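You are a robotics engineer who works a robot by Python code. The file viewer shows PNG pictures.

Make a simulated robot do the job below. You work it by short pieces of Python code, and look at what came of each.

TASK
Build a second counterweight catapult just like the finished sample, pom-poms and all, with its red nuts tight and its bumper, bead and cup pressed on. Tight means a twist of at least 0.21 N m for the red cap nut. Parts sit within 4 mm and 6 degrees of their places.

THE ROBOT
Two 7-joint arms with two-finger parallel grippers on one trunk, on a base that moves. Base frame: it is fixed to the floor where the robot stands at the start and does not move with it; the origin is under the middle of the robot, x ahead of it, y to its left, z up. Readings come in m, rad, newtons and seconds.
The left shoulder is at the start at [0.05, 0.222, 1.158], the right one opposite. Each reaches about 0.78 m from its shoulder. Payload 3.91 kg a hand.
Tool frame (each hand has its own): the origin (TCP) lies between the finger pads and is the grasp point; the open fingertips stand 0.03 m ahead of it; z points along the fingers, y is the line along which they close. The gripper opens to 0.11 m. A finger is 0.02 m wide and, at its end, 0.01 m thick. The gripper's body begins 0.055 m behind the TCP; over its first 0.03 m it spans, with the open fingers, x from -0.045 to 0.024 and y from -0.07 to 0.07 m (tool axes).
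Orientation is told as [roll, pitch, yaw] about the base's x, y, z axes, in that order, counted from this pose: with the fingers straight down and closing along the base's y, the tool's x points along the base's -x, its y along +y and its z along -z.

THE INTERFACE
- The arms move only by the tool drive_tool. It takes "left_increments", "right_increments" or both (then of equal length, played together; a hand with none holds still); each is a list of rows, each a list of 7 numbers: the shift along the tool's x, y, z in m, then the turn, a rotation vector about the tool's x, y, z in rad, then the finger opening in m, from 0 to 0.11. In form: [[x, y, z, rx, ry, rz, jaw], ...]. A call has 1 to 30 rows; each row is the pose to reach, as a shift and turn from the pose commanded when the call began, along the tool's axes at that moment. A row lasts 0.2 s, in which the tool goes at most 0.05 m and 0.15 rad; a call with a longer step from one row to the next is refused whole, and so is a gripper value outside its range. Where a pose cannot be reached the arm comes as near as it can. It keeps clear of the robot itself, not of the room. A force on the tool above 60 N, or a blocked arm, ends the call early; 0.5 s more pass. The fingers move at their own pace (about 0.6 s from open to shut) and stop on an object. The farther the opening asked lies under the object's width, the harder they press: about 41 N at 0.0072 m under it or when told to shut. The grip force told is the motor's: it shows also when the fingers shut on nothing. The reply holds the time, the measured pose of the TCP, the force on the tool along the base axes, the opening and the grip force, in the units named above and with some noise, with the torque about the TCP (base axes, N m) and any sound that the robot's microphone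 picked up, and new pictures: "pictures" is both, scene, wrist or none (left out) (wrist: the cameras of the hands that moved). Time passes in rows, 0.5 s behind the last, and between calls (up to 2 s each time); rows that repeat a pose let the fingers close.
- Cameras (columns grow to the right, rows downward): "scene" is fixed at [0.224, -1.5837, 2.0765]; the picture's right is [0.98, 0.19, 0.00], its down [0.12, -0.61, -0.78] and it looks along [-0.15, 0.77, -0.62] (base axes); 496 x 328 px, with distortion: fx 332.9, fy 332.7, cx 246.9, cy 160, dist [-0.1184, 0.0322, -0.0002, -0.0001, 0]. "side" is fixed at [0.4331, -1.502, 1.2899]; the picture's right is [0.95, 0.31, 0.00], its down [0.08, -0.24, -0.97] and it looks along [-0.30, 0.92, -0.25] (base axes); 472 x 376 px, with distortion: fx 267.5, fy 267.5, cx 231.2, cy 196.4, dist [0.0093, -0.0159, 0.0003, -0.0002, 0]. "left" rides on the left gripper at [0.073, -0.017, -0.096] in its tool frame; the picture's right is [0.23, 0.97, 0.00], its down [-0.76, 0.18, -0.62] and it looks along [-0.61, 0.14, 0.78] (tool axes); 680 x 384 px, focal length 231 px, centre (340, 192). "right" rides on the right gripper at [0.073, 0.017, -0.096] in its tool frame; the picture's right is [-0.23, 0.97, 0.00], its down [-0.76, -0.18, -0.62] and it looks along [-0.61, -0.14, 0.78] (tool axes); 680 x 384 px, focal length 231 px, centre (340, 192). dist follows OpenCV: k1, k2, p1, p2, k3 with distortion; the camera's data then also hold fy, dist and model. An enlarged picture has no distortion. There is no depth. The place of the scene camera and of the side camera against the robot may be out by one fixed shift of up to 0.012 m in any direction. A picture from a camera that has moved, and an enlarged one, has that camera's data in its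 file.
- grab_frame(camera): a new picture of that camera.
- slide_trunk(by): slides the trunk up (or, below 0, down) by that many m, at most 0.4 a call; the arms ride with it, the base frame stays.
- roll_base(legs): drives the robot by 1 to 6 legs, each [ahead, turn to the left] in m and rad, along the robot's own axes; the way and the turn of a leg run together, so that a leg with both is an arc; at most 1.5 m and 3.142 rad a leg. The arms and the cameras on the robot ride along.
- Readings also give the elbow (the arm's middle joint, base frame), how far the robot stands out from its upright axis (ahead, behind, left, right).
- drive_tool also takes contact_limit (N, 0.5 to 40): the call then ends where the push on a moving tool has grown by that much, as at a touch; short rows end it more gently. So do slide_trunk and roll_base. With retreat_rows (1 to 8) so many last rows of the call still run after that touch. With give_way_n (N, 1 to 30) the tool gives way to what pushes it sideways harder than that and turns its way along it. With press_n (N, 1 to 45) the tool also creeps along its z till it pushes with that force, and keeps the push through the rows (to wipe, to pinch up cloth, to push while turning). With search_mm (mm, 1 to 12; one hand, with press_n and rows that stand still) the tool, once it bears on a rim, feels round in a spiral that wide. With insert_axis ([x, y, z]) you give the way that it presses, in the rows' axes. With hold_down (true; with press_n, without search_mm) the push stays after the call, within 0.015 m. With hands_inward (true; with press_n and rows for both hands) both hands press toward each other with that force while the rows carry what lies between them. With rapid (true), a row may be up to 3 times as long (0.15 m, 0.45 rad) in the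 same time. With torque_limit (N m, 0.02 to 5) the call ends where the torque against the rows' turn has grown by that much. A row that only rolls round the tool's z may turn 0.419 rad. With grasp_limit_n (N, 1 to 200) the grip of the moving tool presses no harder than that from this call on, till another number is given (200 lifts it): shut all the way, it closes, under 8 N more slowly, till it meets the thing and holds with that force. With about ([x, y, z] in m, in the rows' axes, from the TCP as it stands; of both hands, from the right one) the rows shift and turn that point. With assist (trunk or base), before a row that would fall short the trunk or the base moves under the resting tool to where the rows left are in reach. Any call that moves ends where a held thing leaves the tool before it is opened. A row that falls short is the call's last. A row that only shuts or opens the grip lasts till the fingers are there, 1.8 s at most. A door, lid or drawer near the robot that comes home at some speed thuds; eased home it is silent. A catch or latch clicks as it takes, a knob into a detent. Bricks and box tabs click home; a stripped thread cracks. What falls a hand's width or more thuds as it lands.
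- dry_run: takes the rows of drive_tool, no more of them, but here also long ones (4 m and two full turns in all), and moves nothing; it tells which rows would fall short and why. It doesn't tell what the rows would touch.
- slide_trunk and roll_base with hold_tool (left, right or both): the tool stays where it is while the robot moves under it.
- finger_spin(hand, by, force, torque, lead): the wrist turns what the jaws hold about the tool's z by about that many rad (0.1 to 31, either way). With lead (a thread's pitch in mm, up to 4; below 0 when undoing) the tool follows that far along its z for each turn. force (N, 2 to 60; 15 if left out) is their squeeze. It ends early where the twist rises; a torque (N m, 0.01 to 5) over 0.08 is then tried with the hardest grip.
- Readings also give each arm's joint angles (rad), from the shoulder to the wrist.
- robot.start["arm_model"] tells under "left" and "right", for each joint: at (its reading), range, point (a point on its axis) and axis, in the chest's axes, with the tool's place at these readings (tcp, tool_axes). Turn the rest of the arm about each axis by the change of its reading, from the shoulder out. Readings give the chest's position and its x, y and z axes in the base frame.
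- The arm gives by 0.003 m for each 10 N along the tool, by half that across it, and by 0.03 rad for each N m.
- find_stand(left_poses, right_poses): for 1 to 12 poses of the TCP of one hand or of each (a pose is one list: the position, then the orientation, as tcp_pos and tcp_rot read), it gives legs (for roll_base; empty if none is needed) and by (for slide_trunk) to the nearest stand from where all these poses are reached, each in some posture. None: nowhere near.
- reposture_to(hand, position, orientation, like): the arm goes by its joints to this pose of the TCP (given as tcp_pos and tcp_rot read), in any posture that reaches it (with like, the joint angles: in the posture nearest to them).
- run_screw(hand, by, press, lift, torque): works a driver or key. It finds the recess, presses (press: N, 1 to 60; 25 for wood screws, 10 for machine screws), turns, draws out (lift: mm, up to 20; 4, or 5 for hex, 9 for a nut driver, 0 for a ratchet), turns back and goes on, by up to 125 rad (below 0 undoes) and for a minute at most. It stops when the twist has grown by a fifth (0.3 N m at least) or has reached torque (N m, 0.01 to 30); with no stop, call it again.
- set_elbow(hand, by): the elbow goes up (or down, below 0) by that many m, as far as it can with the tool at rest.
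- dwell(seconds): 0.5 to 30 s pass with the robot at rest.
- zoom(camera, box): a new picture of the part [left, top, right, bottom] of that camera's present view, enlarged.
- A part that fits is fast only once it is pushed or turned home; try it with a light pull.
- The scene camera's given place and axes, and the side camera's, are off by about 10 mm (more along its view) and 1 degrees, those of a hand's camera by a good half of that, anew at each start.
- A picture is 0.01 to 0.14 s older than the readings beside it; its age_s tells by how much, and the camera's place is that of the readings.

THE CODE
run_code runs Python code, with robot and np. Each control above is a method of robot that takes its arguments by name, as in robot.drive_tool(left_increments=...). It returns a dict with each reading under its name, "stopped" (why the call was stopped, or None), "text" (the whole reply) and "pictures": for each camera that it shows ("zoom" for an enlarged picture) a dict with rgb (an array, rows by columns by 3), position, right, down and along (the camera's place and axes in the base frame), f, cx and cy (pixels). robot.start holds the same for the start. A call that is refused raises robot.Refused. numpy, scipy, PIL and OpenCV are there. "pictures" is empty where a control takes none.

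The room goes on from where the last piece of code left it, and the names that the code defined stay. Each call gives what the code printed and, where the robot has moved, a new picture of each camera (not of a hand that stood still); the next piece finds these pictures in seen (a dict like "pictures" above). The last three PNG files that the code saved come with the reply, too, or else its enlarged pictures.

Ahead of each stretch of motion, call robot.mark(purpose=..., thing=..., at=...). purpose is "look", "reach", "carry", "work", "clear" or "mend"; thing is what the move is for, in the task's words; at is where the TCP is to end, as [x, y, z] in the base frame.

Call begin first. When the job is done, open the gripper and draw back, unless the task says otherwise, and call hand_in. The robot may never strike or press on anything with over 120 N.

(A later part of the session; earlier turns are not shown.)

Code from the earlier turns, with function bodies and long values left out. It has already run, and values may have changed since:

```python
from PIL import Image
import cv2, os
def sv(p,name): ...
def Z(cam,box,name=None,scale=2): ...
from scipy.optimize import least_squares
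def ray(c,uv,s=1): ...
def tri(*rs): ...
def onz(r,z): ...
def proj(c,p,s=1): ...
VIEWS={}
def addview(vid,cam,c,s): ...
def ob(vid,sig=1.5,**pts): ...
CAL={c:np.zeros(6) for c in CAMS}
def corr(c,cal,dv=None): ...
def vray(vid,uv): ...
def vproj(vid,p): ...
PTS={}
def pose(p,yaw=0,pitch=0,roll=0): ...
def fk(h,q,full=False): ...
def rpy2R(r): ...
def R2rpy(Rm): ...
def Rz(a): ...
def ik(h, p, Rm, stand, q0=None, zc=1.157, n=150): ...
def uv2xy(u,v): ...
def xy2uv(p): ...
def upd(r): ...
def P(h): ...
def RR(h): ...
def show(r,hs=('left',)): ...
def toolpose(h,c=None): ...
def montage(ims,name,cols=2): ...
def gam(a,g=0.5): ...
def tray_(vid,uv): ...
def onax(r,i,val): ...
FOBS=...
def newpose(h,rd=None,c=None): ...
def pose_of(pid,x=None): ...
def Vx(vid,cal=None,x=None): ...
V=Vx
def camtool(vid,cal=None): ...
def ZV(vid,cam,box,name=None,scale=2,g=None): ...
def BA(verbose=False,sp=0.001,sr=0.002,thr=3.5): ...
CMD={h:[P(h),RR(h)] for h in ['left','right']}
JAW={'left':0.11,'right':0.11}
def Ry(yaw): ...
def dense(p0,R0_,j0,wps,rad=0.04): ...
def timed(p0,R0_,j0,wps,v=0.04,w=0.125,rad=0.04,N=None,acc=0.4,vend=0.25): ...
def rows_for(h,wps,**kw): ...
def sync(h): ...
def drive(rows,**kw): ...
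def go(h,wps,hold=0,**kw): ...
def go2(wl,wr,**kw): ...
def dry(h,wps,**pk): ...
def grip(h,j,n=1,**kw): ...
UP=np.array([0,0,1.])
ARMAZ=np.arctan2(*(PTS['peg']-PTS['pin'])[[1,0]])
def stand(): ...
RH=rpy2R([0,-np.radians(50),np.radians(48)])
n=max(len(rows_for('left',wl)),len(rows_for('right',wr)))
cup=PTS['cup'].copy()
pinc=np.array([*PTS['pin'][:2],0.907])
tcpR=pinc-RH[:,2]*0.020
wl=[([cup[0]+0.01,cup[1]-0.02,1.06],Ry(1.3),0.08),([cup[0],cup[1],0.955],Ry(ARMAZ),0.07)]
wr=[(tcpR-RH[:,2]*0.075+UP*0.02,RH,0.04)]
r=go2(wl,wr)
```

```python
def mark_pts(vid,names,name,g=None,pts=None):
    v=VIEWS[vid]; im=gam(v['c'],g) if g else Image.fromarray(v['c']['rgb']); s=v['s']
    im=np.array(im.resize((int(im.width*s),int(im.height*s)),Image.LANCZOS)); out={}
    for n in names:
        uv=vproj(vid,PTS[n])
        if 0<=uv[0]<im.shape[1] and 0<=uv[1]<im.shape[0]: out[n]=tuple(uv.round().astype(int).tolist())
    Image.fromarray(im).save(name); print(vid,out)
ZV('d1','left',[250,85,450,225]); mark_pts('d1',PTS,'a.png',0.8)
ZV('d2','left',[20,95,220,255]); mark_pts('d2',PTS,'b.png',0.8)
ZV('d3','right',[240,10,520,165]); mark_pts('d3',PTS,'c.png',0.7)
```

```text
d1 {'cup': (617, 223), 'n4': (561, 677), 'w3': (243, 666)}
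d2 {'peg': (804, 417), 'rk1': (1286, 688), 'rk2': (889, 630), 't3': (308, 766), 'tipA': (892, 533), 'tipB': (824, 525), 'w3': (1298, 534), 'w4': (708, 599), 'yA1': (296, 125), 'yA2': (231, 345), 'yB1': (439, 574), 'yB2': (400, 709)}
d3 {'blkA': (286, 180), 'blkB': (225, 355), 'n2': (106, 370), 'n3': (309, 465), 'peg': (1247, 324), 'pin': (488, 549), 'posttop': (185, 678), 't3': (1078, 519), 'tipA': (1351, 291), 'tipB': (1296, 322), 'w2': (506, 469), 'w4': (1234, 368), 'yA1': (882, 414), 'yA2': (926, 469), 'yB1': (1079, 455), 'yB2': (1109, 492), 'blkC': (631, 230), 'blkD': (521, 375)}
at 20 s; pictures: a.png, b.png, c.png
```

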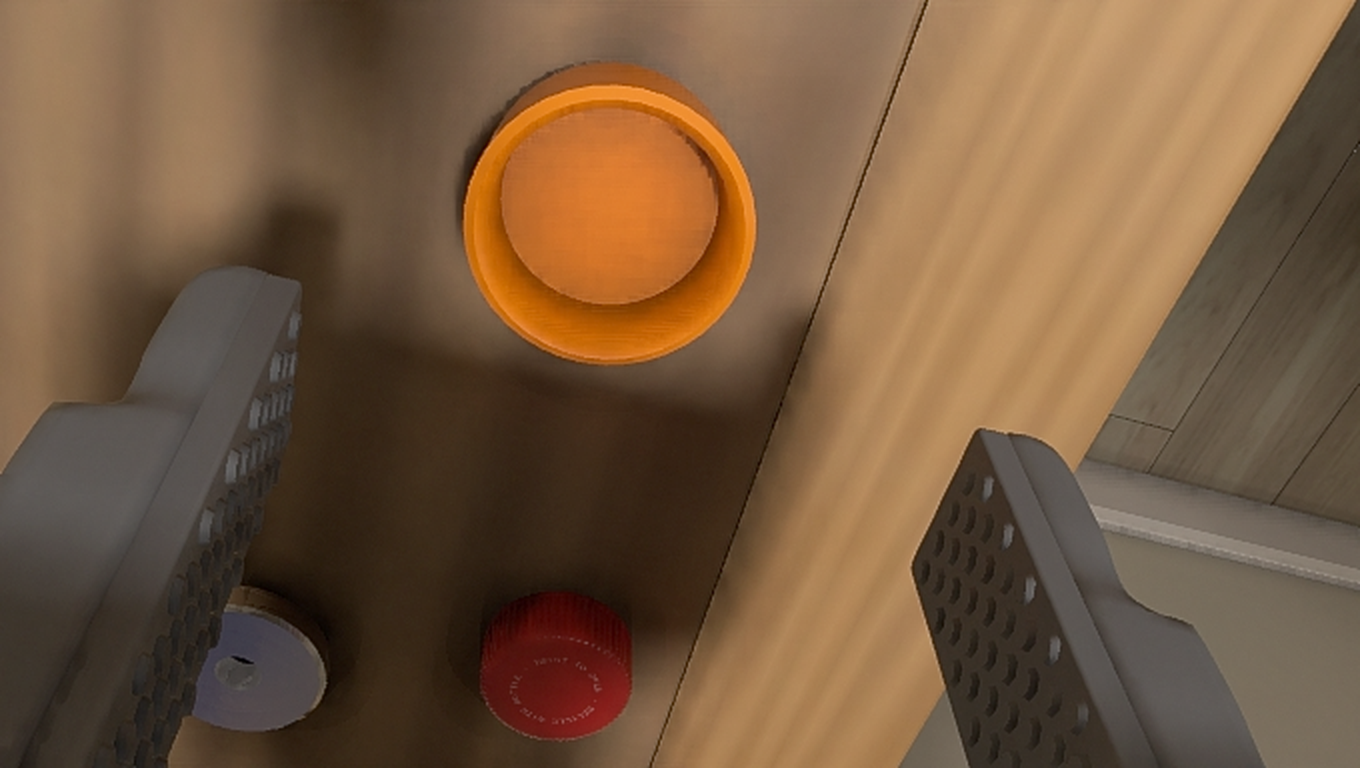

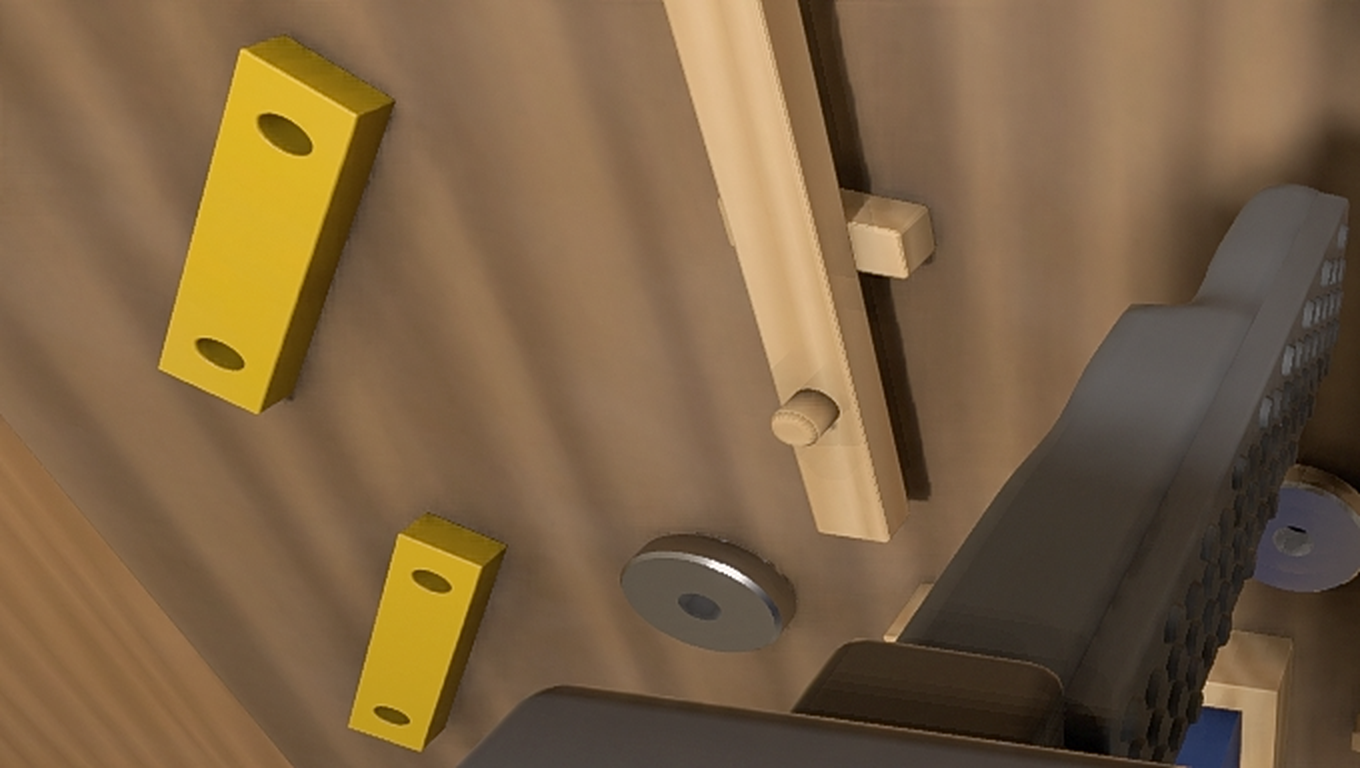

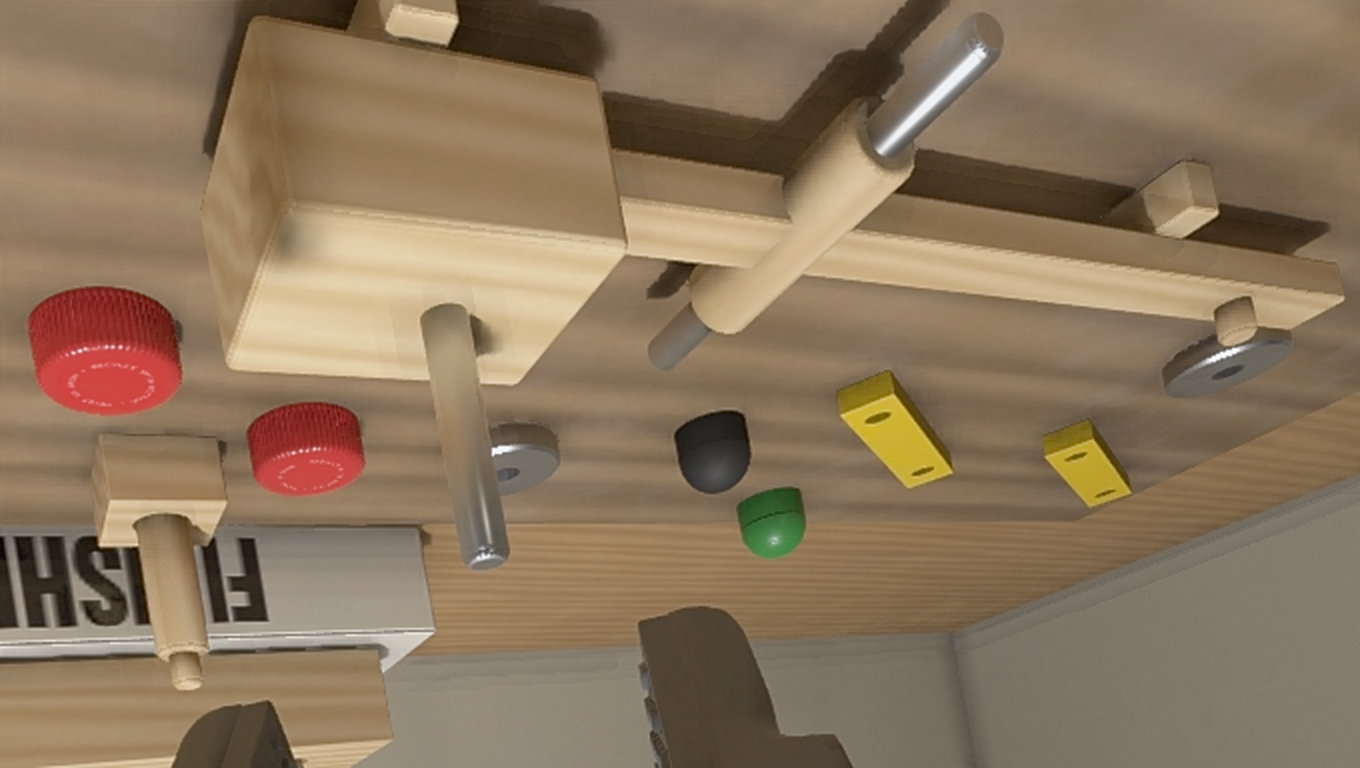

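```python
from scipy.ndimage import map_coordinates, gaussian_filter
def fitcirc(vid,c0,r0,rng=0.002,arc=None,fixr=False,score=None,axes=None,draw=None,it=3):
    v=VIEWS[vid]; c=V(vid); img=gaussian_filter(v['c']['rgb'].astype(float),(0.7,0.7,0)); img=255*(img/255)**0.7
    c0=np.array(c0,float); ex,ey=(np.array([1.,0,0]),np.array([0,1.,0])) if axes is None else axes
    if arc is None: an=np.linspace(0,2*np.pi,90,endpoint=False)
    else:
        d=c0-c['position']; a0=np.arctan2(d@ey,d@ex); an=a0+np.radians(np.concatenate([np.linspace(a,b,int((b-a)/3)) for a,b in (arc if isinstance(arc,list) else [arc])]))
    D=np.outer(np.cos(an),ex)+np.outer(np.sin(an),ey); r=r0
    for k in range(it):
        t=np.linspace(-rng,rng,61)*(1 if k==0 else 0.5); Q=c0+D[:,None,:]*(r+t)[None,:,None]
        uv=proj(c,Q.reshape(-1,3),1); val=np.stack([map_coordinates(img[...,ch],[uv[:,1],uv[:,0]],order=1,mode='nearest') for ch in range(3)],-1).reshape(len(an),len(t),3)
        g=np.gradient(val,axis=1); gm=np.linalg.norm(g,axis=2) if score is None else g@np.array(score,float)
        gm=gaussian_filter(gm,(0,1.0)); j=gm.argmax(1); rr=r+t[j]; E=D*rr[:,None]; w=np.sqrt(np.clip(gm.max(1)/np.median(gm.max(1)),0.05,1))
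        e2=np.stack([E@ex,E@ey],1)
        s=least_squares(lambda x:w*(np.linalg.norm(e2-x[:2],axis=1)-(r0 if fixr else x[2]))*1e3,[0,0,r],loss='cauchy',f_scale=0.15,x_scale=1e-3)
        Ew=c0+E; c0=c0+ex*s.x[0]+ey*s.x[1]; r=r0 if fixr else s.x[2]
    if draw is not None: draw.append((vid,c0.copy(),r,ex,ey,Ew))
    return c0,r,float(np.median(np.abs(s.fun)))
def drawfits(dr,name,g=0.7,cols=3,size=440):
    ims=[]
    for vid,c0,r,ex,ey,Ew in dr:
        c=V(vid); an=np.linspace(0,2*np.pi,60); uv=proj(c,c0+r*(np.outer(np.cos(an),ex)+np.outer(np.sin(an),ey)),1)
        m=uv.mean(0); hw=np.abs(uv-m).max()*1.7; k=size/(2*hw)
        M=np.array([[k,0,size/2-k*m[0]],[0,k,size/2-k*m[1]]]); im=cv2.warpAffine(np.array(gam(VIEWS[vid]['c'],g)),M,(size,size),flags=cv2.INTER_CUBIC)
        for p in uv[::2]: cv2.circle(im,tuple(((M@np.r_[p,1])).round().astype(int).tolist()),1,(0,255,0),-1)
        cv2.drawMarker(im,tuple((M@np.r_[proj(c,c0,1),1]).round().astype(int).tolist()),(0,255,255),cv2.MARKER_CROSS,9,1)
        ims.append(Image.fromarray(im))
    montage(ims,name,min(cols,len(ims)))
dr=[]
for vid in ['d1','c1','z4','z11']:
    c0,r0,e=fitcirc(vid,PTS['cup'],0.0205,arc=(-100,100),draw=dr,score=(-1,0,1)); print(vid,c0,r0,e); ob(vid,cup=vproj(vid,c0))
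drawfits(dr,'a.png',cols=4,size=340)
ob('d1',n4=(555,688),w3=(234,672))
ob('d2',yA1=(285,134),yA2=(219,354),yB1=(431,580),yB2=(391,715),w4=(698,606),w3=(1291,541),peg=(795,427),tipA=(888,542),tipB=(818,531))
ob('d3',sig=2.5,n2=(111,385),n3=(309,472),peg=(1238,335),pin=(485,557),posttop=(188,682),tipA=(1344,298),w2=(503,474),w4=(1228,372),yA1=(878,417),yA2=(922,471),yB1=(1075,456),yB2=(1104,494),t3=(1080,520))
ob('d3',sig=4,blkA=(289,203),blkB=(226,367),blkC=(627,245),blkD=(517,385))
FOBS+=[('d1',(301,283),(0.0095,-0.0352,0.03)),('d1',(979,428),(0.0095,0.0352,0.03)),('d1',(911,568),(-0.0095,0.0352,0.03))]
BA(True,thr=4.5)
print({n:PTS[n] for n in ['cup','pin','peg','posttop','tipA','tipB','w4','yA1','n2','t3','blkA']})
```

```text
d1 [0.4928 0.1232 0.8715] 0.020618645752471583 0.06818703634471501
c1 [0.4932 0.1216 0.8715] 0.020330925384408765 0.13745588212516224
z4 [0.4934 0.1209 0.8715] 0.02052270329638143 0.13173998441359502
z11 [0.4935 0.1213 0.8715] 0.020390763622994214 0.18491584063250022
scene [ 0.0071  0.0005  0.0014  0.008  -0.0097 -0.0099 -0.0012] sd [0.0027 0.0021 0.005  0.0011 0.0014 0.0013 0.0027]
side [ 0.0025 -0.0005 -0.02   -0.0157  0.0056  0.0106 -0.0003] sd [0.002  0.0015 0.0037 0.001  0.0015 0.0013 0.0027]
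left [-0.0016 -0.0032  0.0109  0.0058  0.007  -0.0023 -0.0033] sd [0.0002 0.0002 0.0004 0.0015 0.0014 0.0012 0.0016]
right [ 0.0018 -0.0018  0.0178  0.005  -0.0008  0.0007 -0.0006] sd [0.0003 0.0003 0.0004 0.0017 0.0016 0.0012 0.0017]
l0 est-read [ 0.2 -0.5  0.7  1.6  0.2  0.3] cam-read [ 1.9 -1.7 -0.8 -1.1  4.3  1.2] fk-read [ 0.   0.2 -0.3]
l2 est-read [ 0.3  0.9  0.6 -0.1  0.5  0.4] cam-read [ 1.4 -1.1 -0.5  1.1  2.  -0.4] fk-read [-1.3  1.3  0.3]
l4 est-read [ 1.1  0.4 -0.  -0.5 -0.2 -1.1] cam-read [ 3.4 -1.  -0.6 -2.6  3.5 -2.4] fk-read [-0.   1.9  0.3]
l6 est-read [-0.1 -0.7  0.2 -0.6  0.7 -1.5] cam-read [ 3.4 -2.6 -0.2 -1.3  1.  -1.2] fk-read [-1.4  0.3 -0.2]
l8 est-read [ 0.4 -1.1 -0.8 -0.   0.5  1.5] cam-read [ 2.5 -2.2 -2.4 -0.6  0.5  1.9] fk-read [-1.4  0.7 -1.9]
r1 est-read [-0.3  0.7  0.8 -0.5  0.3 -0.7] cam-read [ 0.6 -0.   1.2 -1.   2.  -1. ] fk-read [-0.   1.7 -0.4]
r3 est-read [ 0.   0.4  0.4  0.6 -0.4  0.2] cam-read [ 0.6 -1.1  1.6  2.8  1.3 -0.4] fk-read [-1.5  0.7  0.8]
r5 est-read [ 0.4  0.1 -0.7  0.3 -0.1 -0.6] cam-read [ 0.3 -0.4  0.5  0.4  2.6  1.8] fk-read [-1.3  1.  -0.4]
r7 est-read [-0.4  0.7 -0.4 -0.   0.3  1.8] cam-read [-1.1 -0.1  0.9  2.5  0.  -0.1] fk-read [-2.5  1.  -1. ]
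r9 est-read [-1.6 -0.8 -0.7  0.7  0.3 -0.8] cam-read [ 0.4  1.   0.8 -2.3  1.1  0.3] fk-read [-1.7  1.6 -0.1]
 big fR1 finger [ 0.8 -5.3]
rms 1.4644476353112317
{'cup': array([0.4935, 0.1216, 0.8719]), 'pin': array([0.6586, 0.032 , 0.9292]), 'peg': array([0.603 , 0.2371, 0.8769]), 'posttop': array([0.7983, 0.0465, 0.909 ]), 'tipA': array([0.588 , 0.2695, 0.8691]), 'tipB': array([0.6009, 0.2735, 0.8688]), 'w4': array([0.6294, 0.3287, 0.8555]), 'yA1': array([0.6937, 0.2328, 0.8555]), 'n2': array([0.7441, 0.013 , 0.8598]), 't3': array([0.7326, 0.4702, 0.8463]), 'blkA': array([ 0.6461, -0.0038,  0.8877])}
at 20 s; pictures: a.png
```

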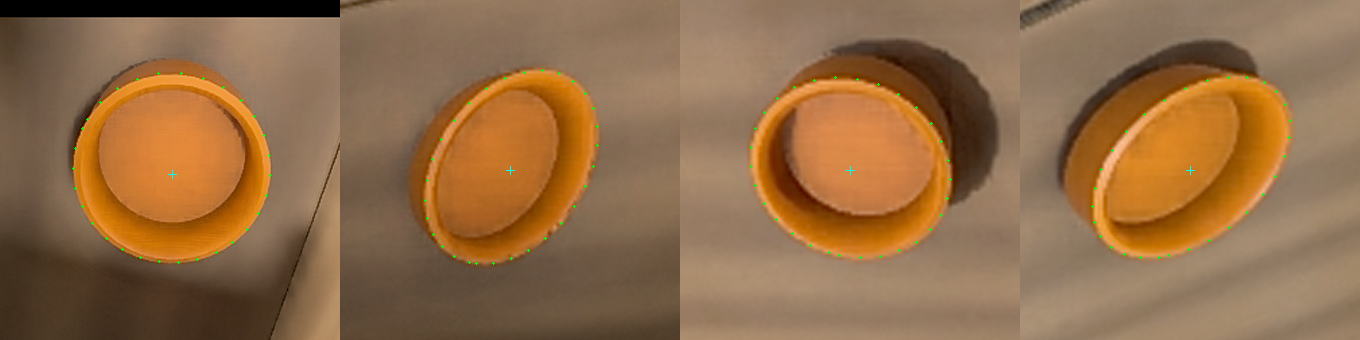

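```python
def est(h):
    pid=newpose(h); return pose_of(pid)
def rel(h,p,Rm=None,useest=True):
    # command pose so that the true tool lands on p,Rm (keeps the present offset between command and tool)
    pe,Re=est(h) if useest else (P(h),RR(h))
    return (CMD[h][0]+np.array(p)-pe, CMD[h][1] if Rm is None else Rm@Re.T@CMD[h][1])
cup=PTS['cup'].copy()
p,Q=rel('left',[cup[0],cup[1],0.886],Ry(ARMAZ))
robot.mark(purpose='reach',thing='cup',at=[cup[0],cup[1],0.886])
r=go('left',[(p+UP*0.025,Q,0.06),(p,Q,0.054)],v=0.025)
r=grip('left',0.0,grasp_limit_n=25)
```

```text
t 21.8 stopped None
  left [0.4933 0.1211 0.8843] [ 0.002 -0.002  1.838] F [0.6, 0.1, -0.3] T [-0.01, 0.03, -0.02] w 0.0545 g 0.0 q [1.361, 1.503, -1.805, 2.238, -1.868, 1.239, -0.368]
  >> ["left joints allow a turn about the tool's z of: [2.618, -3.316]", 'stops so far: 1']
  meas-cmd [-1.4 -1.7 -0.5] [ 0.6  5.8 -0.3] elbow [0.3197, 0.3271, 1.1746] chest z 1.1872
t 22.8 stopped None
  left [0.4932 0.121  0.8845] [ 0.002 -0.002  1.838] F [-0.1, -0.5, 0.5] T [-0.01, -0.04, -0.02] w 0.0392 g 23.7 q [1.361, 1.503, -1.805, 2.238, -1.868, 1.239, -0.368]
  >> ["left joints allow a turn about the tool's z of: [2.618, -3.316]", 'stops so far: 1']
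  meas-cmd [-1.5 -1.8 -0.3] [ 0.6  5.8 -0.3] elbow [0.3197, 0.3271, 1.1746] chest z 1.1872
at 23 s; pictures: scene, left, side
```

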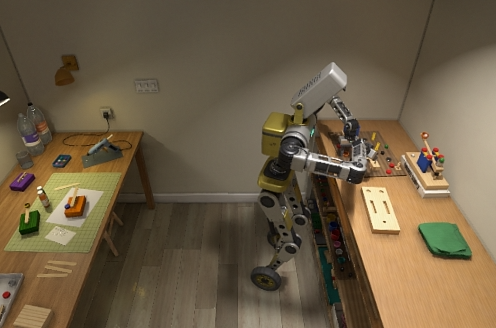

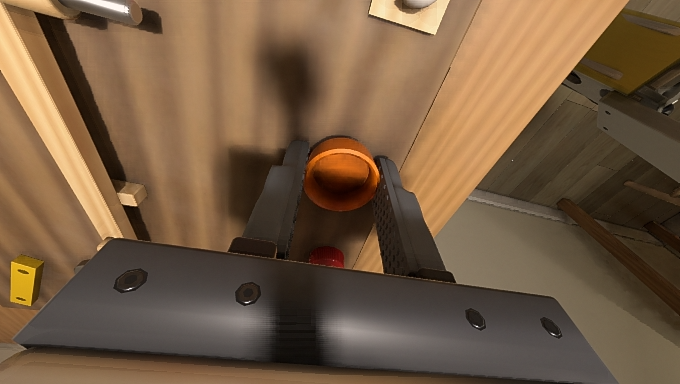

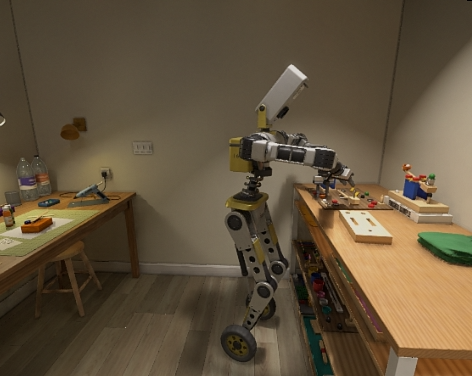

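```python
def totool(h,p): pe,Re=est(h); return Re.T@(np.array(p)-pe)
def scale_to_r(vid,c0,r,rtrue): o=V(vid)['position']; return o+(c0-o)*rtrue/r
ZV('e1','left',[270,120,420,225],'b.png',2,g=0.7)
dr=[]; c0,r0,e=fitcirc('e1',PTS['cup'],0.0205,arc=[(-60,60),(130,230)],draw=dr); print(c0,r0,e,totool('left',c0),totool('left',scale_to_r('e1',c0,r0,0.0205)))
c0,r0,e=fitcirc('e1',PTS['cup'],0.0205,arc=[(-70,70)],draw=dr,score=(-1,0,1)); print(c0,r0,e,totool('left',c0),totool('left',scale_to_r('e1',c0,r0,0.0205)))
drawfits(dr,'a.png')
for y in(-0.0196,0.0196): print([proj(camtool('e1'),np.array([x,y,0.03]),2).round() for x in(0.0095,-0.0095)])
```

```text
[0.493  0.1219 0.8719] 0.020216462434336002 0.05916880269492442 [-0.0009 -0.0001  0.0127] [-0.0019  0.0002  0.014 ]
[0.4931 0.1228 0.8719] 0.01962719058167046 0.08552179136417355 [-0.0017 -0.0004  0.0127] [-0.0049  0.0004  0.017 ]
[array([427., 166.]), array([391., 374.])]
[array([925., 273.]), array([850., 464.])]
at 23 s; pictures: b.png, a.png
```

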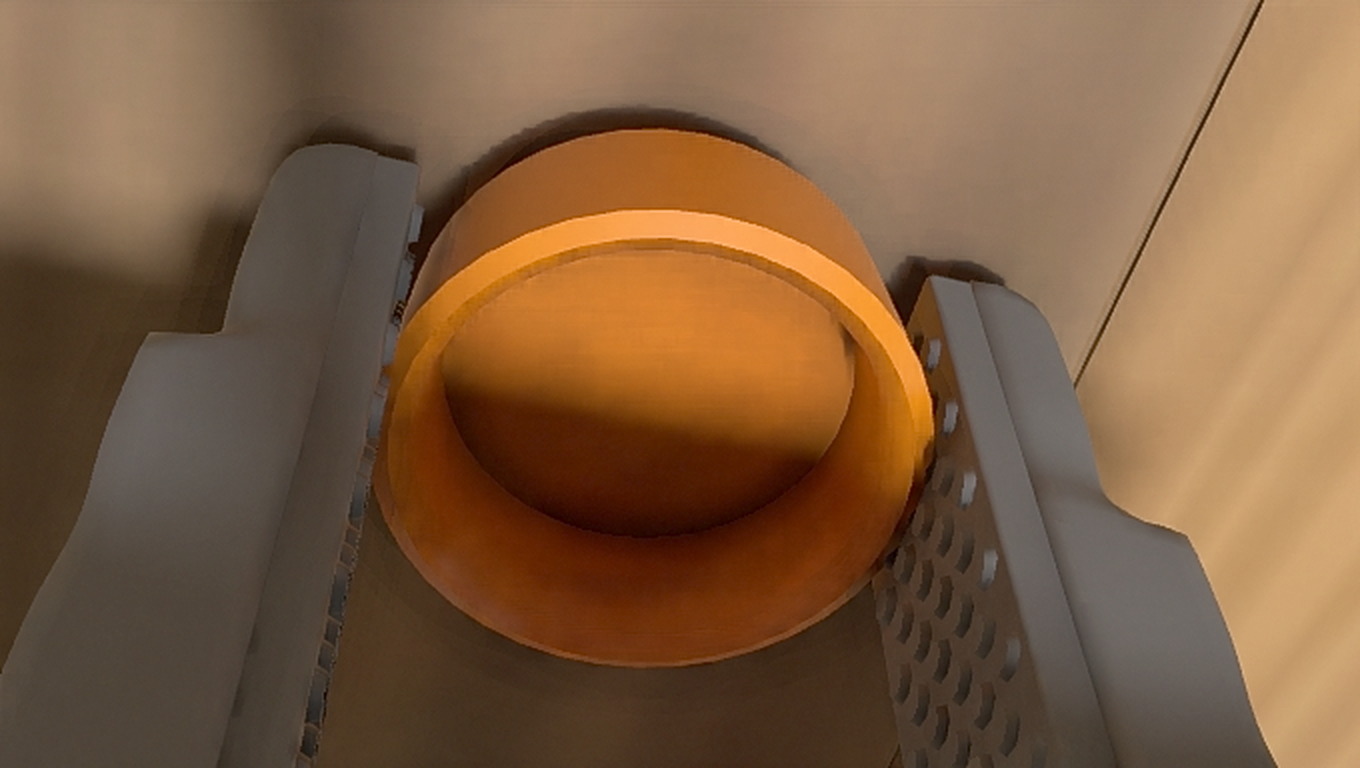

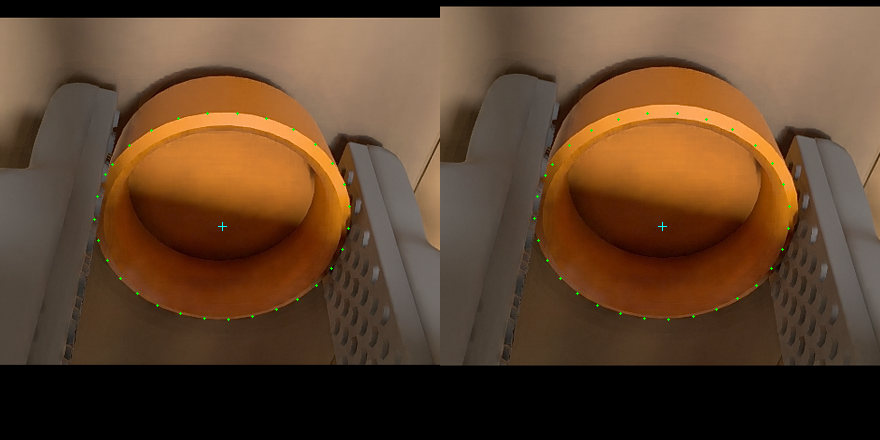

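```python
FOBS+=[('e1',(417,165),(0.0095,-0.0196,0.03)),('e1',(930,277),(0.0095,0.0196,0.03))]
def ff(x):
    out=[]
    for v,uv,p in FOBS:
        h=VIEWS[v]['cam']; cal=CAL[h].copy(); k=2 if h=='left' else 5; cal[:3]=x[k:k+3]
        out.append(proj(camtool(v,cal),np.array([np.sign(p[0])*x[1],p[1]+np.sign(p[1])*x[0],p[2]]),VIEWS[v]['s'])-uv)
    return np.concatenate(out)
s=least_squares(ff,np.r_[0,0.0095,CAL['left'][:3],CAL['right'][:3]],x_scale=1e-3); print(s.x,s.fun.round(1))
peg=PTS['peg'].copy(); pinc=np.array([*PTS['pin'][:2],0.908]); tcpR=pinc-RH[:,2]*0.020
pl_=CMD['left'][0]; wl=[(pl_+UP*0.065,None),(np.array([peg[0],peg[1]-0.001,0.957])+(CMD['left'][0]-P('left')),None)]
JAW['left']=0.0
p,Q=rel('right',tcpR,RH); wr=[(p-RH[:,2]*0.035+UP*0.004,Q,0.035),(p,Q,0.03)]
rl=rows_for('left',wl,v=0.03); rr=rows_for('right',wr,v=0.02); rr=[[0,0,0,0,0,0,0.04]]*5+rr
n=max(len(rl),len(rr)); rl+=[rl[-1]]*(n-len(rl)); rr+=[rr[-1]]*(n-len(rr))
d=robot.dry_run(left_increments=rl,right_increments=rr)['text']; print(n,d)
if 'every row' in d:
    robot.mark(purpose='carry',thing='cup',at=[peg[0],peg[1],0.908])
    r=drive({'left':rl,'right':rr})
```

```text
[ 0.001   0.0097 -0.0015 -0.003   0.0087  0.0019 -0.0015  0.0158] [-0.8  0.7 -0.7  2.2 -3.9  0.4  1.5  1.7 -0.6  2.5  0.1 -4.4 -0.8 -0.2  1.4  1.7 -0.2 -1.  -0.3 -0.2  0.8 -0.8  1.5 -0.5  1.7 -2.2]
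12 every row is in reach
t 25.8 stopped None
  left [0.6015 0.2374 0.9563] [-0.003  0.     1.838] F [0.1, 0.5, -0.5] T [0.0, 0.03, 0.01] w 0.0392 g 23.4 q [1.761, 1.47, -1.908, 1.707, -1.574, 1.419, -0.922]
  right [0.6486 0.0228 0.9227] [ 0.005 -0.876  0.842] F [0.4, 0.6, -0.4] T [0.01, 0.0, -0.02] w 0.0303 g 0.0 q [1.346, -0.244, -1.806, 1.162, -2.347, 0.6, -2.281]
  >> ["left joints allow a turn about the tool's z of: [2.094, -3.84]", "right joints allow a turn about the tool's z of: [2.443, -1.222]", 'stops so far: 1']
  meas-cmd [-3.  -0.5 -1. ] [-0.   0.5 -0.3] elbow [0.3306, 0.3271, 1.1899] chest z 1.1865
  meas-cmd [-0.8  0.5 -0.2] [ 3.4 -2.2  5.6] elbow [0.4574, -0.3482, 1.1193] chest z 1.1865
at 26 s; pictures: scene, right, left, side
```

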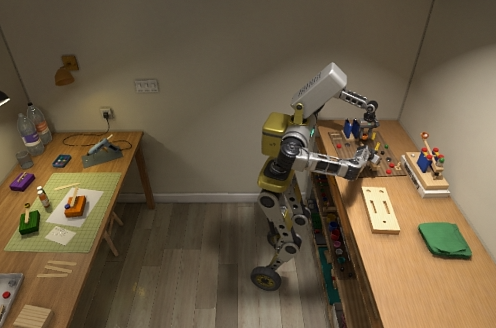

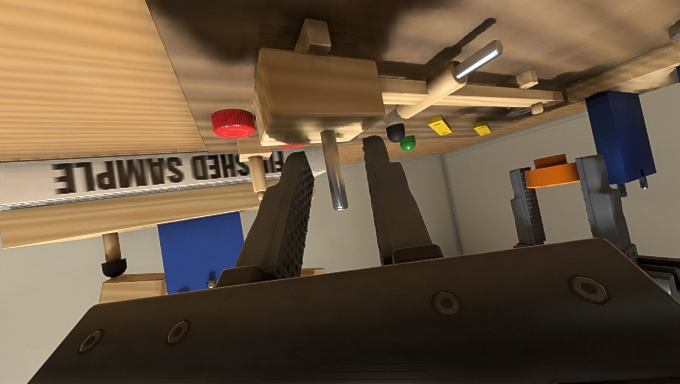

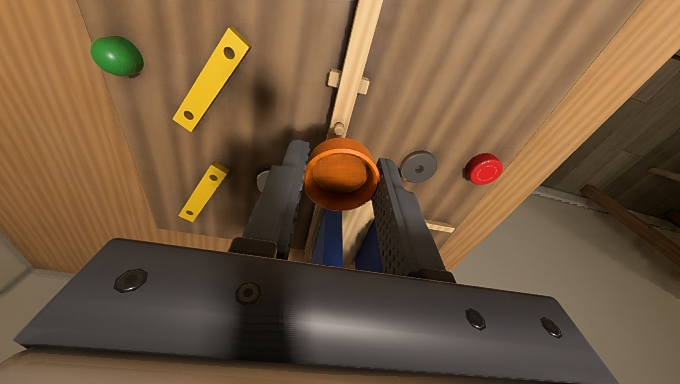

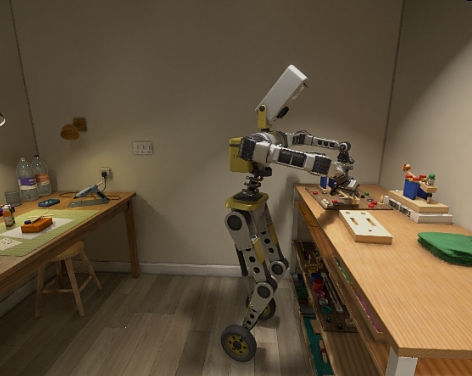

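```python
FOBS[:]=[(v,uv,(np.sign(p[0])*0.0097,p[1]+np.sign(p[1])*0.001,p[2])) for v,uv,p in FOBS]
ZV('f1','left',[160,20,510,230]); mark_pts('f1',PTS,'a.png',0.8)
ZV('f2','right',[205,90,425,220]); mark_pts('f2',PTS,'b.png',0.6)
ZV('f3','right',[420,60,640,200]); mark_pts('f3',PTS,'c.png',0.6)
```

```text
f1 {'n4': (1239, 554), 'peg': (697, 398), 'rk1': (942, 685), 'rk2': (622, 626), 't3': (27, 763), 'tipA': (686, 527), 'tipB': (630, 517), 'w3': (989, 543), 'w4': (452, 601), 'yA1': (288, 113), 'yA2': (139, 344), 'yB1': (232, 574), 'yB2': (145, 705)}
f2 {'S_pom': (519, 678), 'S_ub1': (224, 713), 'blkA': (409, 115), 'blkB': (345, 318), 'n2': (192, 240), 'n3': (545, 313), 'pin': (828, 693), 'posttop': (357, 641), 't2': (41, 371), 'w2': (846, 288), 'blkC': (1096, 124), 'blkD': (880, 295)}
f3 {'peg': (731, 273), 'rk2': (896, 219), 'stB1': (1204, 743), 'stB2': (1319, 696), 't3': (380, 416), 'tipA': (870, 214), 'tipB': (775, 248), 'w4': (641, 277), 'yA1': (171, 348), 'yA2': (213, 395), 'yB1': (411, 369), 'yB2': (433, 399)}
at 26 s; pictures: a.png, b.png, c.png
```

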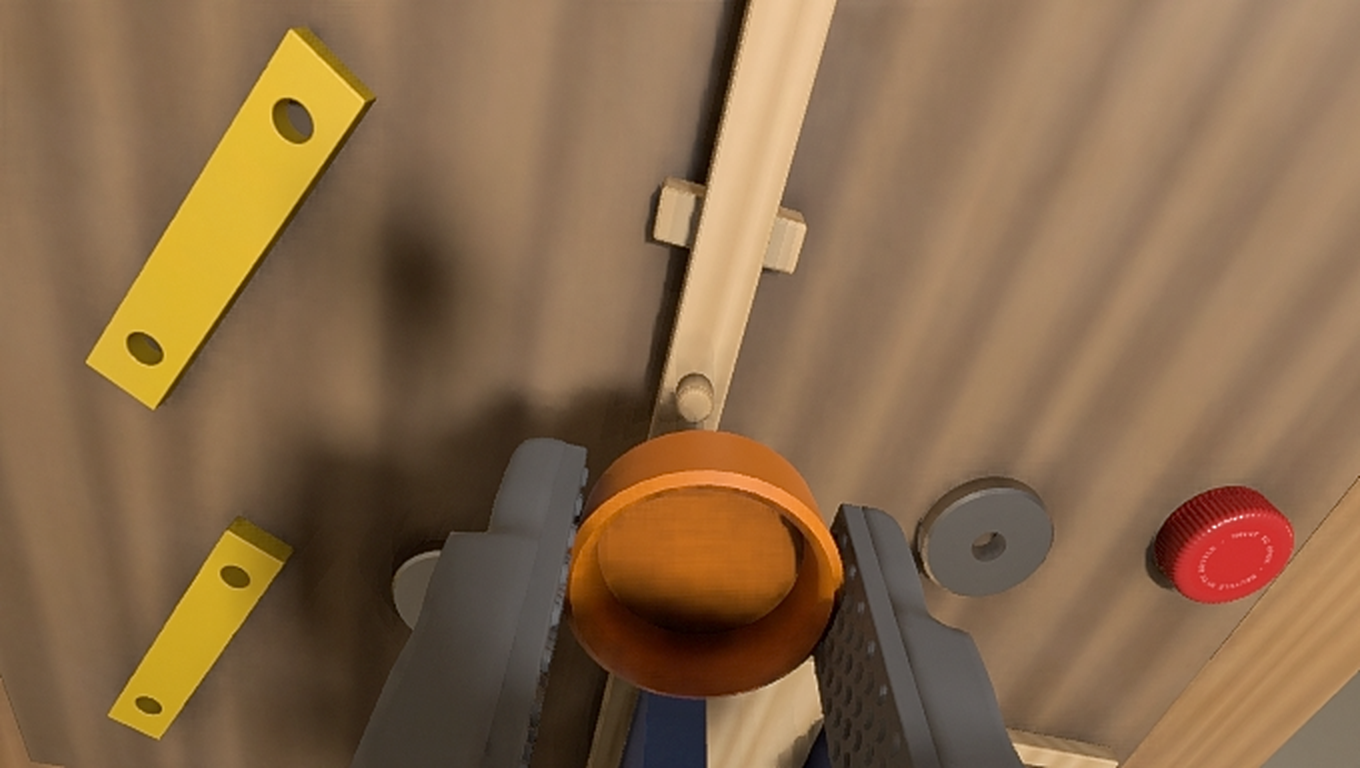

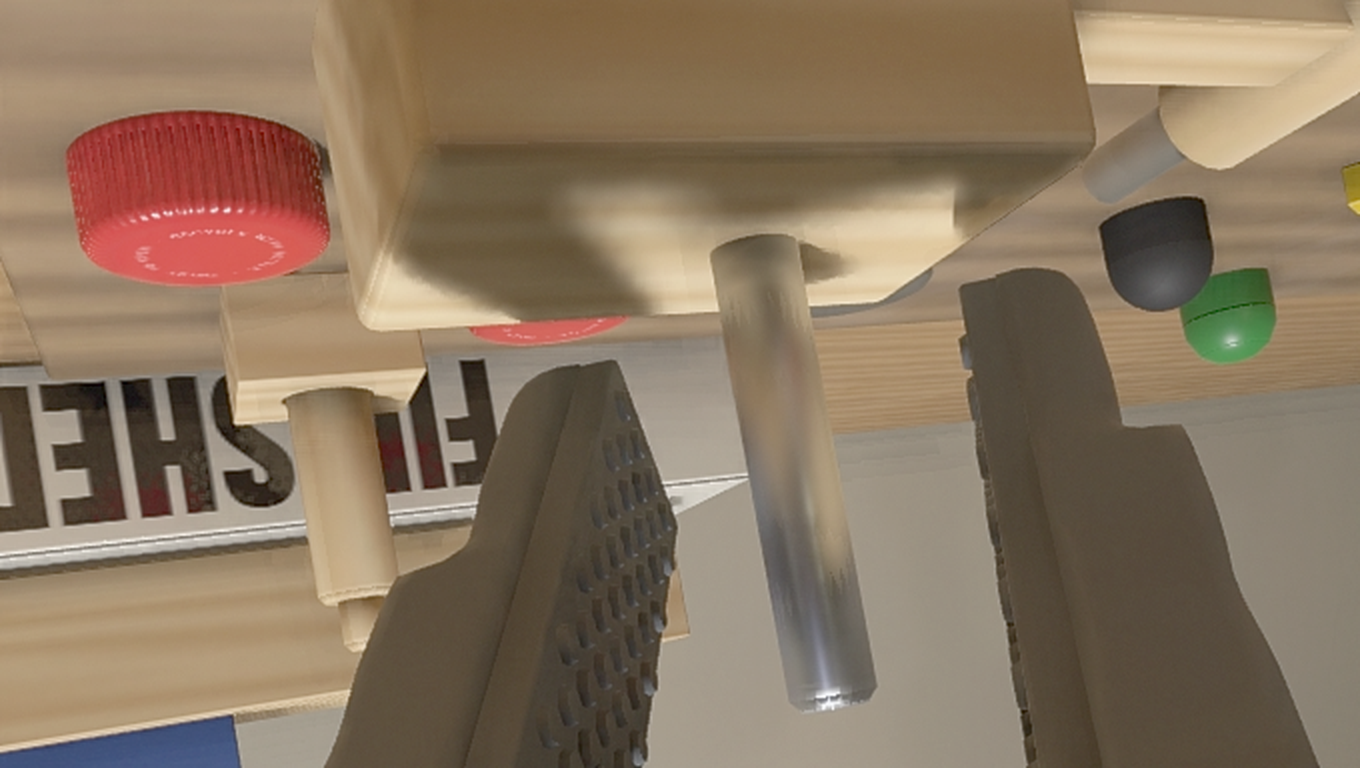

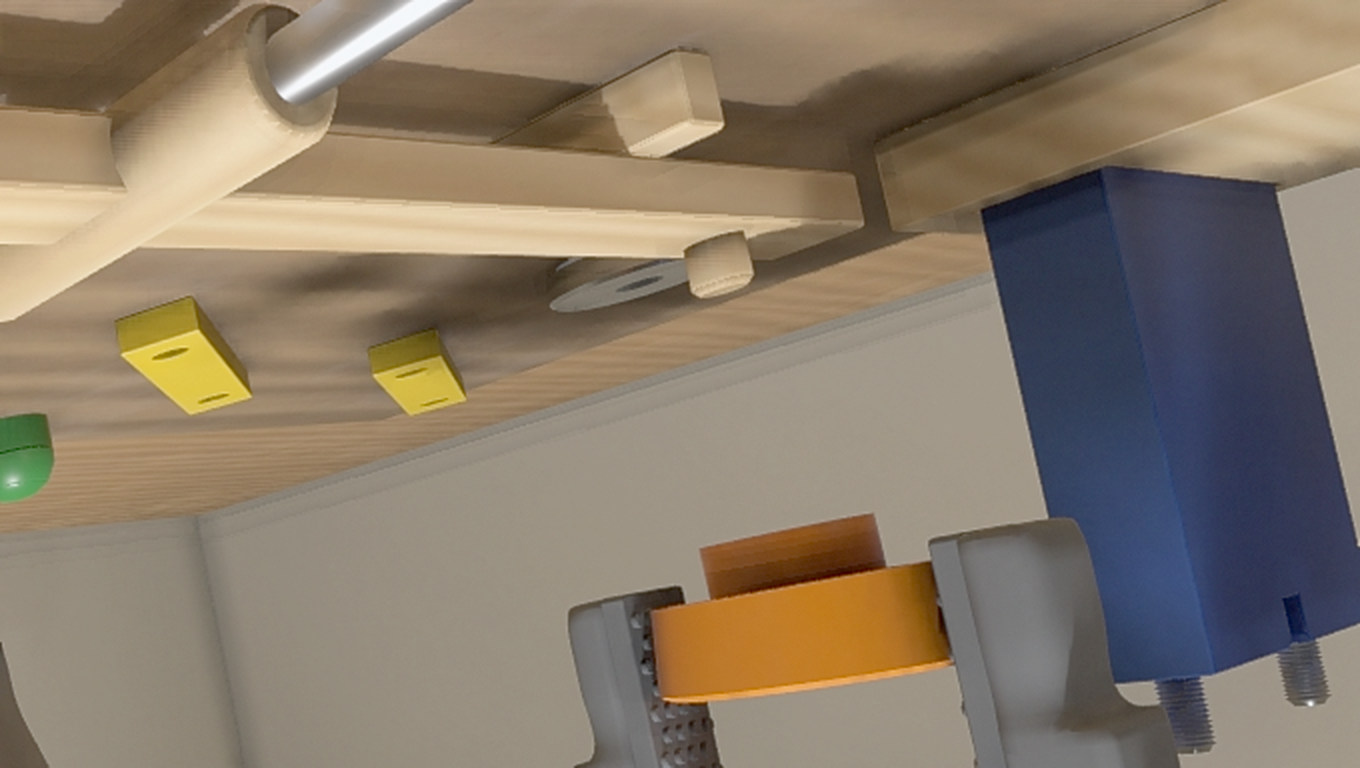

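```python
ob('f1',n4=(1235,556),peg=(694,404),w3=(988,545),yA1=(293,120),yA2=(144,348),yB1=(234,576),yB2=(148,705),t3=(30,764))
ob('f2',sig=3,n2=(205,248),pin=(832,699),t2=(47,376)); ob('f2',sig=6,blkA=(425,145),blkB=(362,328),blkC=(1096,145),blkD=(884,303))
ob('f3',sig=2.5,peg=(722,286),tipA=(864,226),w4=(637,285),yA1=(170,354),yA2=(213,398),yB1=(411,373),yB2=(433,404),stB1=(1190,749),stB2=(1308,702),rk2=(893,232),t3=(380,421))
FOBS+=[('f2',(616,360),(0.0097,-0.01615,0.03)),('f2',(679,528),(-0.0097,-0.01615,0.03)),('f2',(960,286),(0.0097,0.01615,0.03))]
BA(True,thr=4.5)
print({n:PTS[n] for n in ['cup','pin','peg','posttop','tipA','tipB','w4','yA1','n2','t3','blkA','stB1']})
print('pin in right tool',totool('right',[*PTS['pin'][:2],0.908]),'peg in left tool',totool('left',PTS['peg']))
```

```text
scene [ 0.0071  0.0002 -0.0005  0.0084 -0.0101 -0.0097 -0.0012] sd [0.0025 0.0021 0.0048 0.001  0.0013 0.0013 0.0027]
side [ 0.0022 -0.0006 -0.0211 -0.0152  0.0058  0.0104  0.0004] sd [0.0019 0.0014 0.0035 0.0009 0.0014 0.0012 0.0027]
left [-0.0015 -0.003   0.008   0.0049  0.0066 -0.0024  0.0006] sd [0.0002 0.0002 0.0004 0.0014 0.0012 0.0011 0.0016]
right [ 0.0019 -0.0016  0.0153  0.0039 -0.0015  0.0003  0.0011] sd [0.0002 0.0002 0.0004 0.0015 0.0014 0.0011 0.0016]
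l0 est-read [ 0.2 -0.4  0.5  1.6  0.2  0.3] cam-read [ 1.9 -1.7 -0.8 -1.1  4.3  1.2] fk-read [ 0.   0.2 -0.3]
l11 est-read [-0.1 -0.2  0.1 -0.3  0.2 -0.2] cam-read [ 1.7 -1.1  0.3  0.6 -2.  -0.3] fk-read [0.2 0.5 0. ]
l2 est-read [ 0.3  0.5  0.5 -0.5  0.5  0.3] cam-read [ 1.4 -1.1 -0.5  1.1  2.  -0.4] fk-read [-1.3  1.3  0.3]
l4 est-read [ 1.2  0.4  0.2 -1.   0.  -1.3] cam-read [ 3.4 -1.  -0.6 -2.6  3.5 -2.4] fk-read [-0.   1.9  0.3]
l6 est-read [ 0.  -0.7  0.  -0.4  0.7 -1.1] cam-read [ 3.4 -2.6 -0.2 -1.3  1.  -1.2] fk-read [-1.4  0.3 -0.2]
l8 est-read [-0.3 -0.3 -1.5 -0.1  1.1  1.3] cam-read [ 2.5 -2.2 -2.4 -0.6  0.5  1.9] fk-read [-1.4  0.7 -1.9]
r1 est-read [-0.2  0.6  0.5  0.1  0.5 -0.9] cam-read [ 0.6 -0.   1.2 -1.   2.  -1. ] fk-read [-0.   1.7 -0.4]
r12 est-read [-0.4 -0.4 -0.1 -1.  -1.3 -0.2] cam-read [-0.8 -0.4  2.  -3.5  0.2 -1.5] fk-read [0.  0.1 0.4]
r3 est-read [ 0.  -0.1  0.3  0.  -0.5 -0.4] cam-read [ 0.6 -1.1  1.6  2.8  1.3 -0.4] fk-read [-1.5  0.7  0.8]
r5 est-read [ 0.3  0.2 -0.1  0.3 -0.2 -0.6] cam-read [ 0.3 -0.4  0.5  0.4  2.6  1.8] fk-read [-1.3  1.  -0.4]
r7 est-read [-0.3  0.3 -0.5  0.2  0.3  1.6] cam-read [-1.1 -0.1  0.9  2.5  0.  -0.1] fk-read [-2.5  1.  -1. ]
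r9 est-read [-0.8  0.1  0.1  0.5  0.4 -0.5] cam-read [ 0.4  1.   0.8 -2.3  1.1  0.3] fk-read [-1.7  1.6 -0.1]
 big fR1 finger [ 1.  -5.1]
rms 1.3940033272847756
{'cup': array([0.4931, 0.1216, 0.8728]), 'pin': array([0.6585, 0.032 , 0.9301]), 'peg': array([0.6029, 0.2375, 0.8778]), 'posttop': array([0.7981, 0.0463, 0.9101]), 'tipA': array([0.5876, 0.2694, 0.8702]), 'tipB': array([0.6007, 0.2735, 0.8699]), 'w4': array([0.6292, 0.3287, 0.8565]), 'yA1': array([0.6935, 0.2326, 0.8566]), 'n2': array([0.744 , 0.013 , 0.8607]), 't3': array([0.7324, 0.4702, 0.8474]), 'blkA': array([ 0.6459, -0.0039,  0.8887]), 'stB1': array([0.5646, 0.323 , 0.9727])}
pin in right tool [ 0.0022 -0.0013  0.0201] peg in left tool [ 0.0001 -0.0013  0.0786]
at 26 s; pictures: none, as the robot has not moved
```

```python
robot.mark(purpose='work',thing='catapult arm (hold it down for the cup)',at=[float(x) for x in P('right')])
r=drive({'right':[[0,-0.0013,0,0,0,0,0.02],[0,-0.0013,0,0,0,0,0.013]]})
r=grip('right',0.0,grasp_limit_n=25)
ax=(RR('right').T@-UP).tolist()
r=drive({'right':[[0,0,0,0,0,0,0.0]]*4},press_n=7,insert_axis=ax,hold_down=True)
ZV('g3','left',[290,90,390,150],'a.png',2,g=0.8)
ZV('g4','right',[470,70,620,200],'b.png',2,g=0.6)
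print(vproj('g3',PTS['peg']),vproj('g4',PTS['peg']))
```

```text
t 26.3 stopped None
  right [0.6491 0.0223 0.9228] [ 0.005 -0.876  0.842] F [0.4, 0.1, 0.8] T [-0.02, 0.02, 0.0] w 0.0135 g 0.1 q [1.346, -0.244, -1.806, 1.159, -2.342, 0.597, -2.286]
  >> ["right joints allow a turn about the tool's z of: [2.443, -1.222]", 'stops so far: 1']
  meas-cmd [-1.3  0.9 -0.1] [ 3.4 -2.2  5.6] elbow [0.4591, -0.3507, 1.1195] chest z 1.1865
t 27.1 stopped None
  right [0.6491 0.0222 0.9229] [ 0.005 -0.876  0.842] F [-0.2, 0.8, -0.3] T [-0.01, -0.03, -0.03] w 0.0069 g 24.1 q [1.346, -0.243, -1.806, 1.159, -2.342, 0.597, -2.286]
  >> ["right joints allow a turn about the tool's z of: [2.443, -1.222]", 'stops so far: 1']
  meas-cmd [-1.3  0.8 -0. ] [ 3.4 -2.2  5.6] elbow [0.4591, -0.3507, 1.1195] chest z 1.1865
t 28.1 stopped None
  right [0.649  0.0222 0.9228] [ 0.    -0.877  0.842] F [0.6, -1.0, 7.9] T [-0.08, 0.03, 0.0] w 0.0068 g 24.5 q [1.344, -0.244, -1.806, 1.157, -2.346, 0.595, -2.286]
  >> ["right joints allow a turn about the tool's z of: [2.443, -1.222]", 'stops so far: 1']
  meas-cmd [0. 0. 0.] [0. 0. 0.] elbow [0.4576, -0.3526, 1.1159] chest z 1.1875
[662.3669 510.6632] [651.0039 241.1613]
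at 28 s; pictures: scene, right, side, a.png, b.png
```

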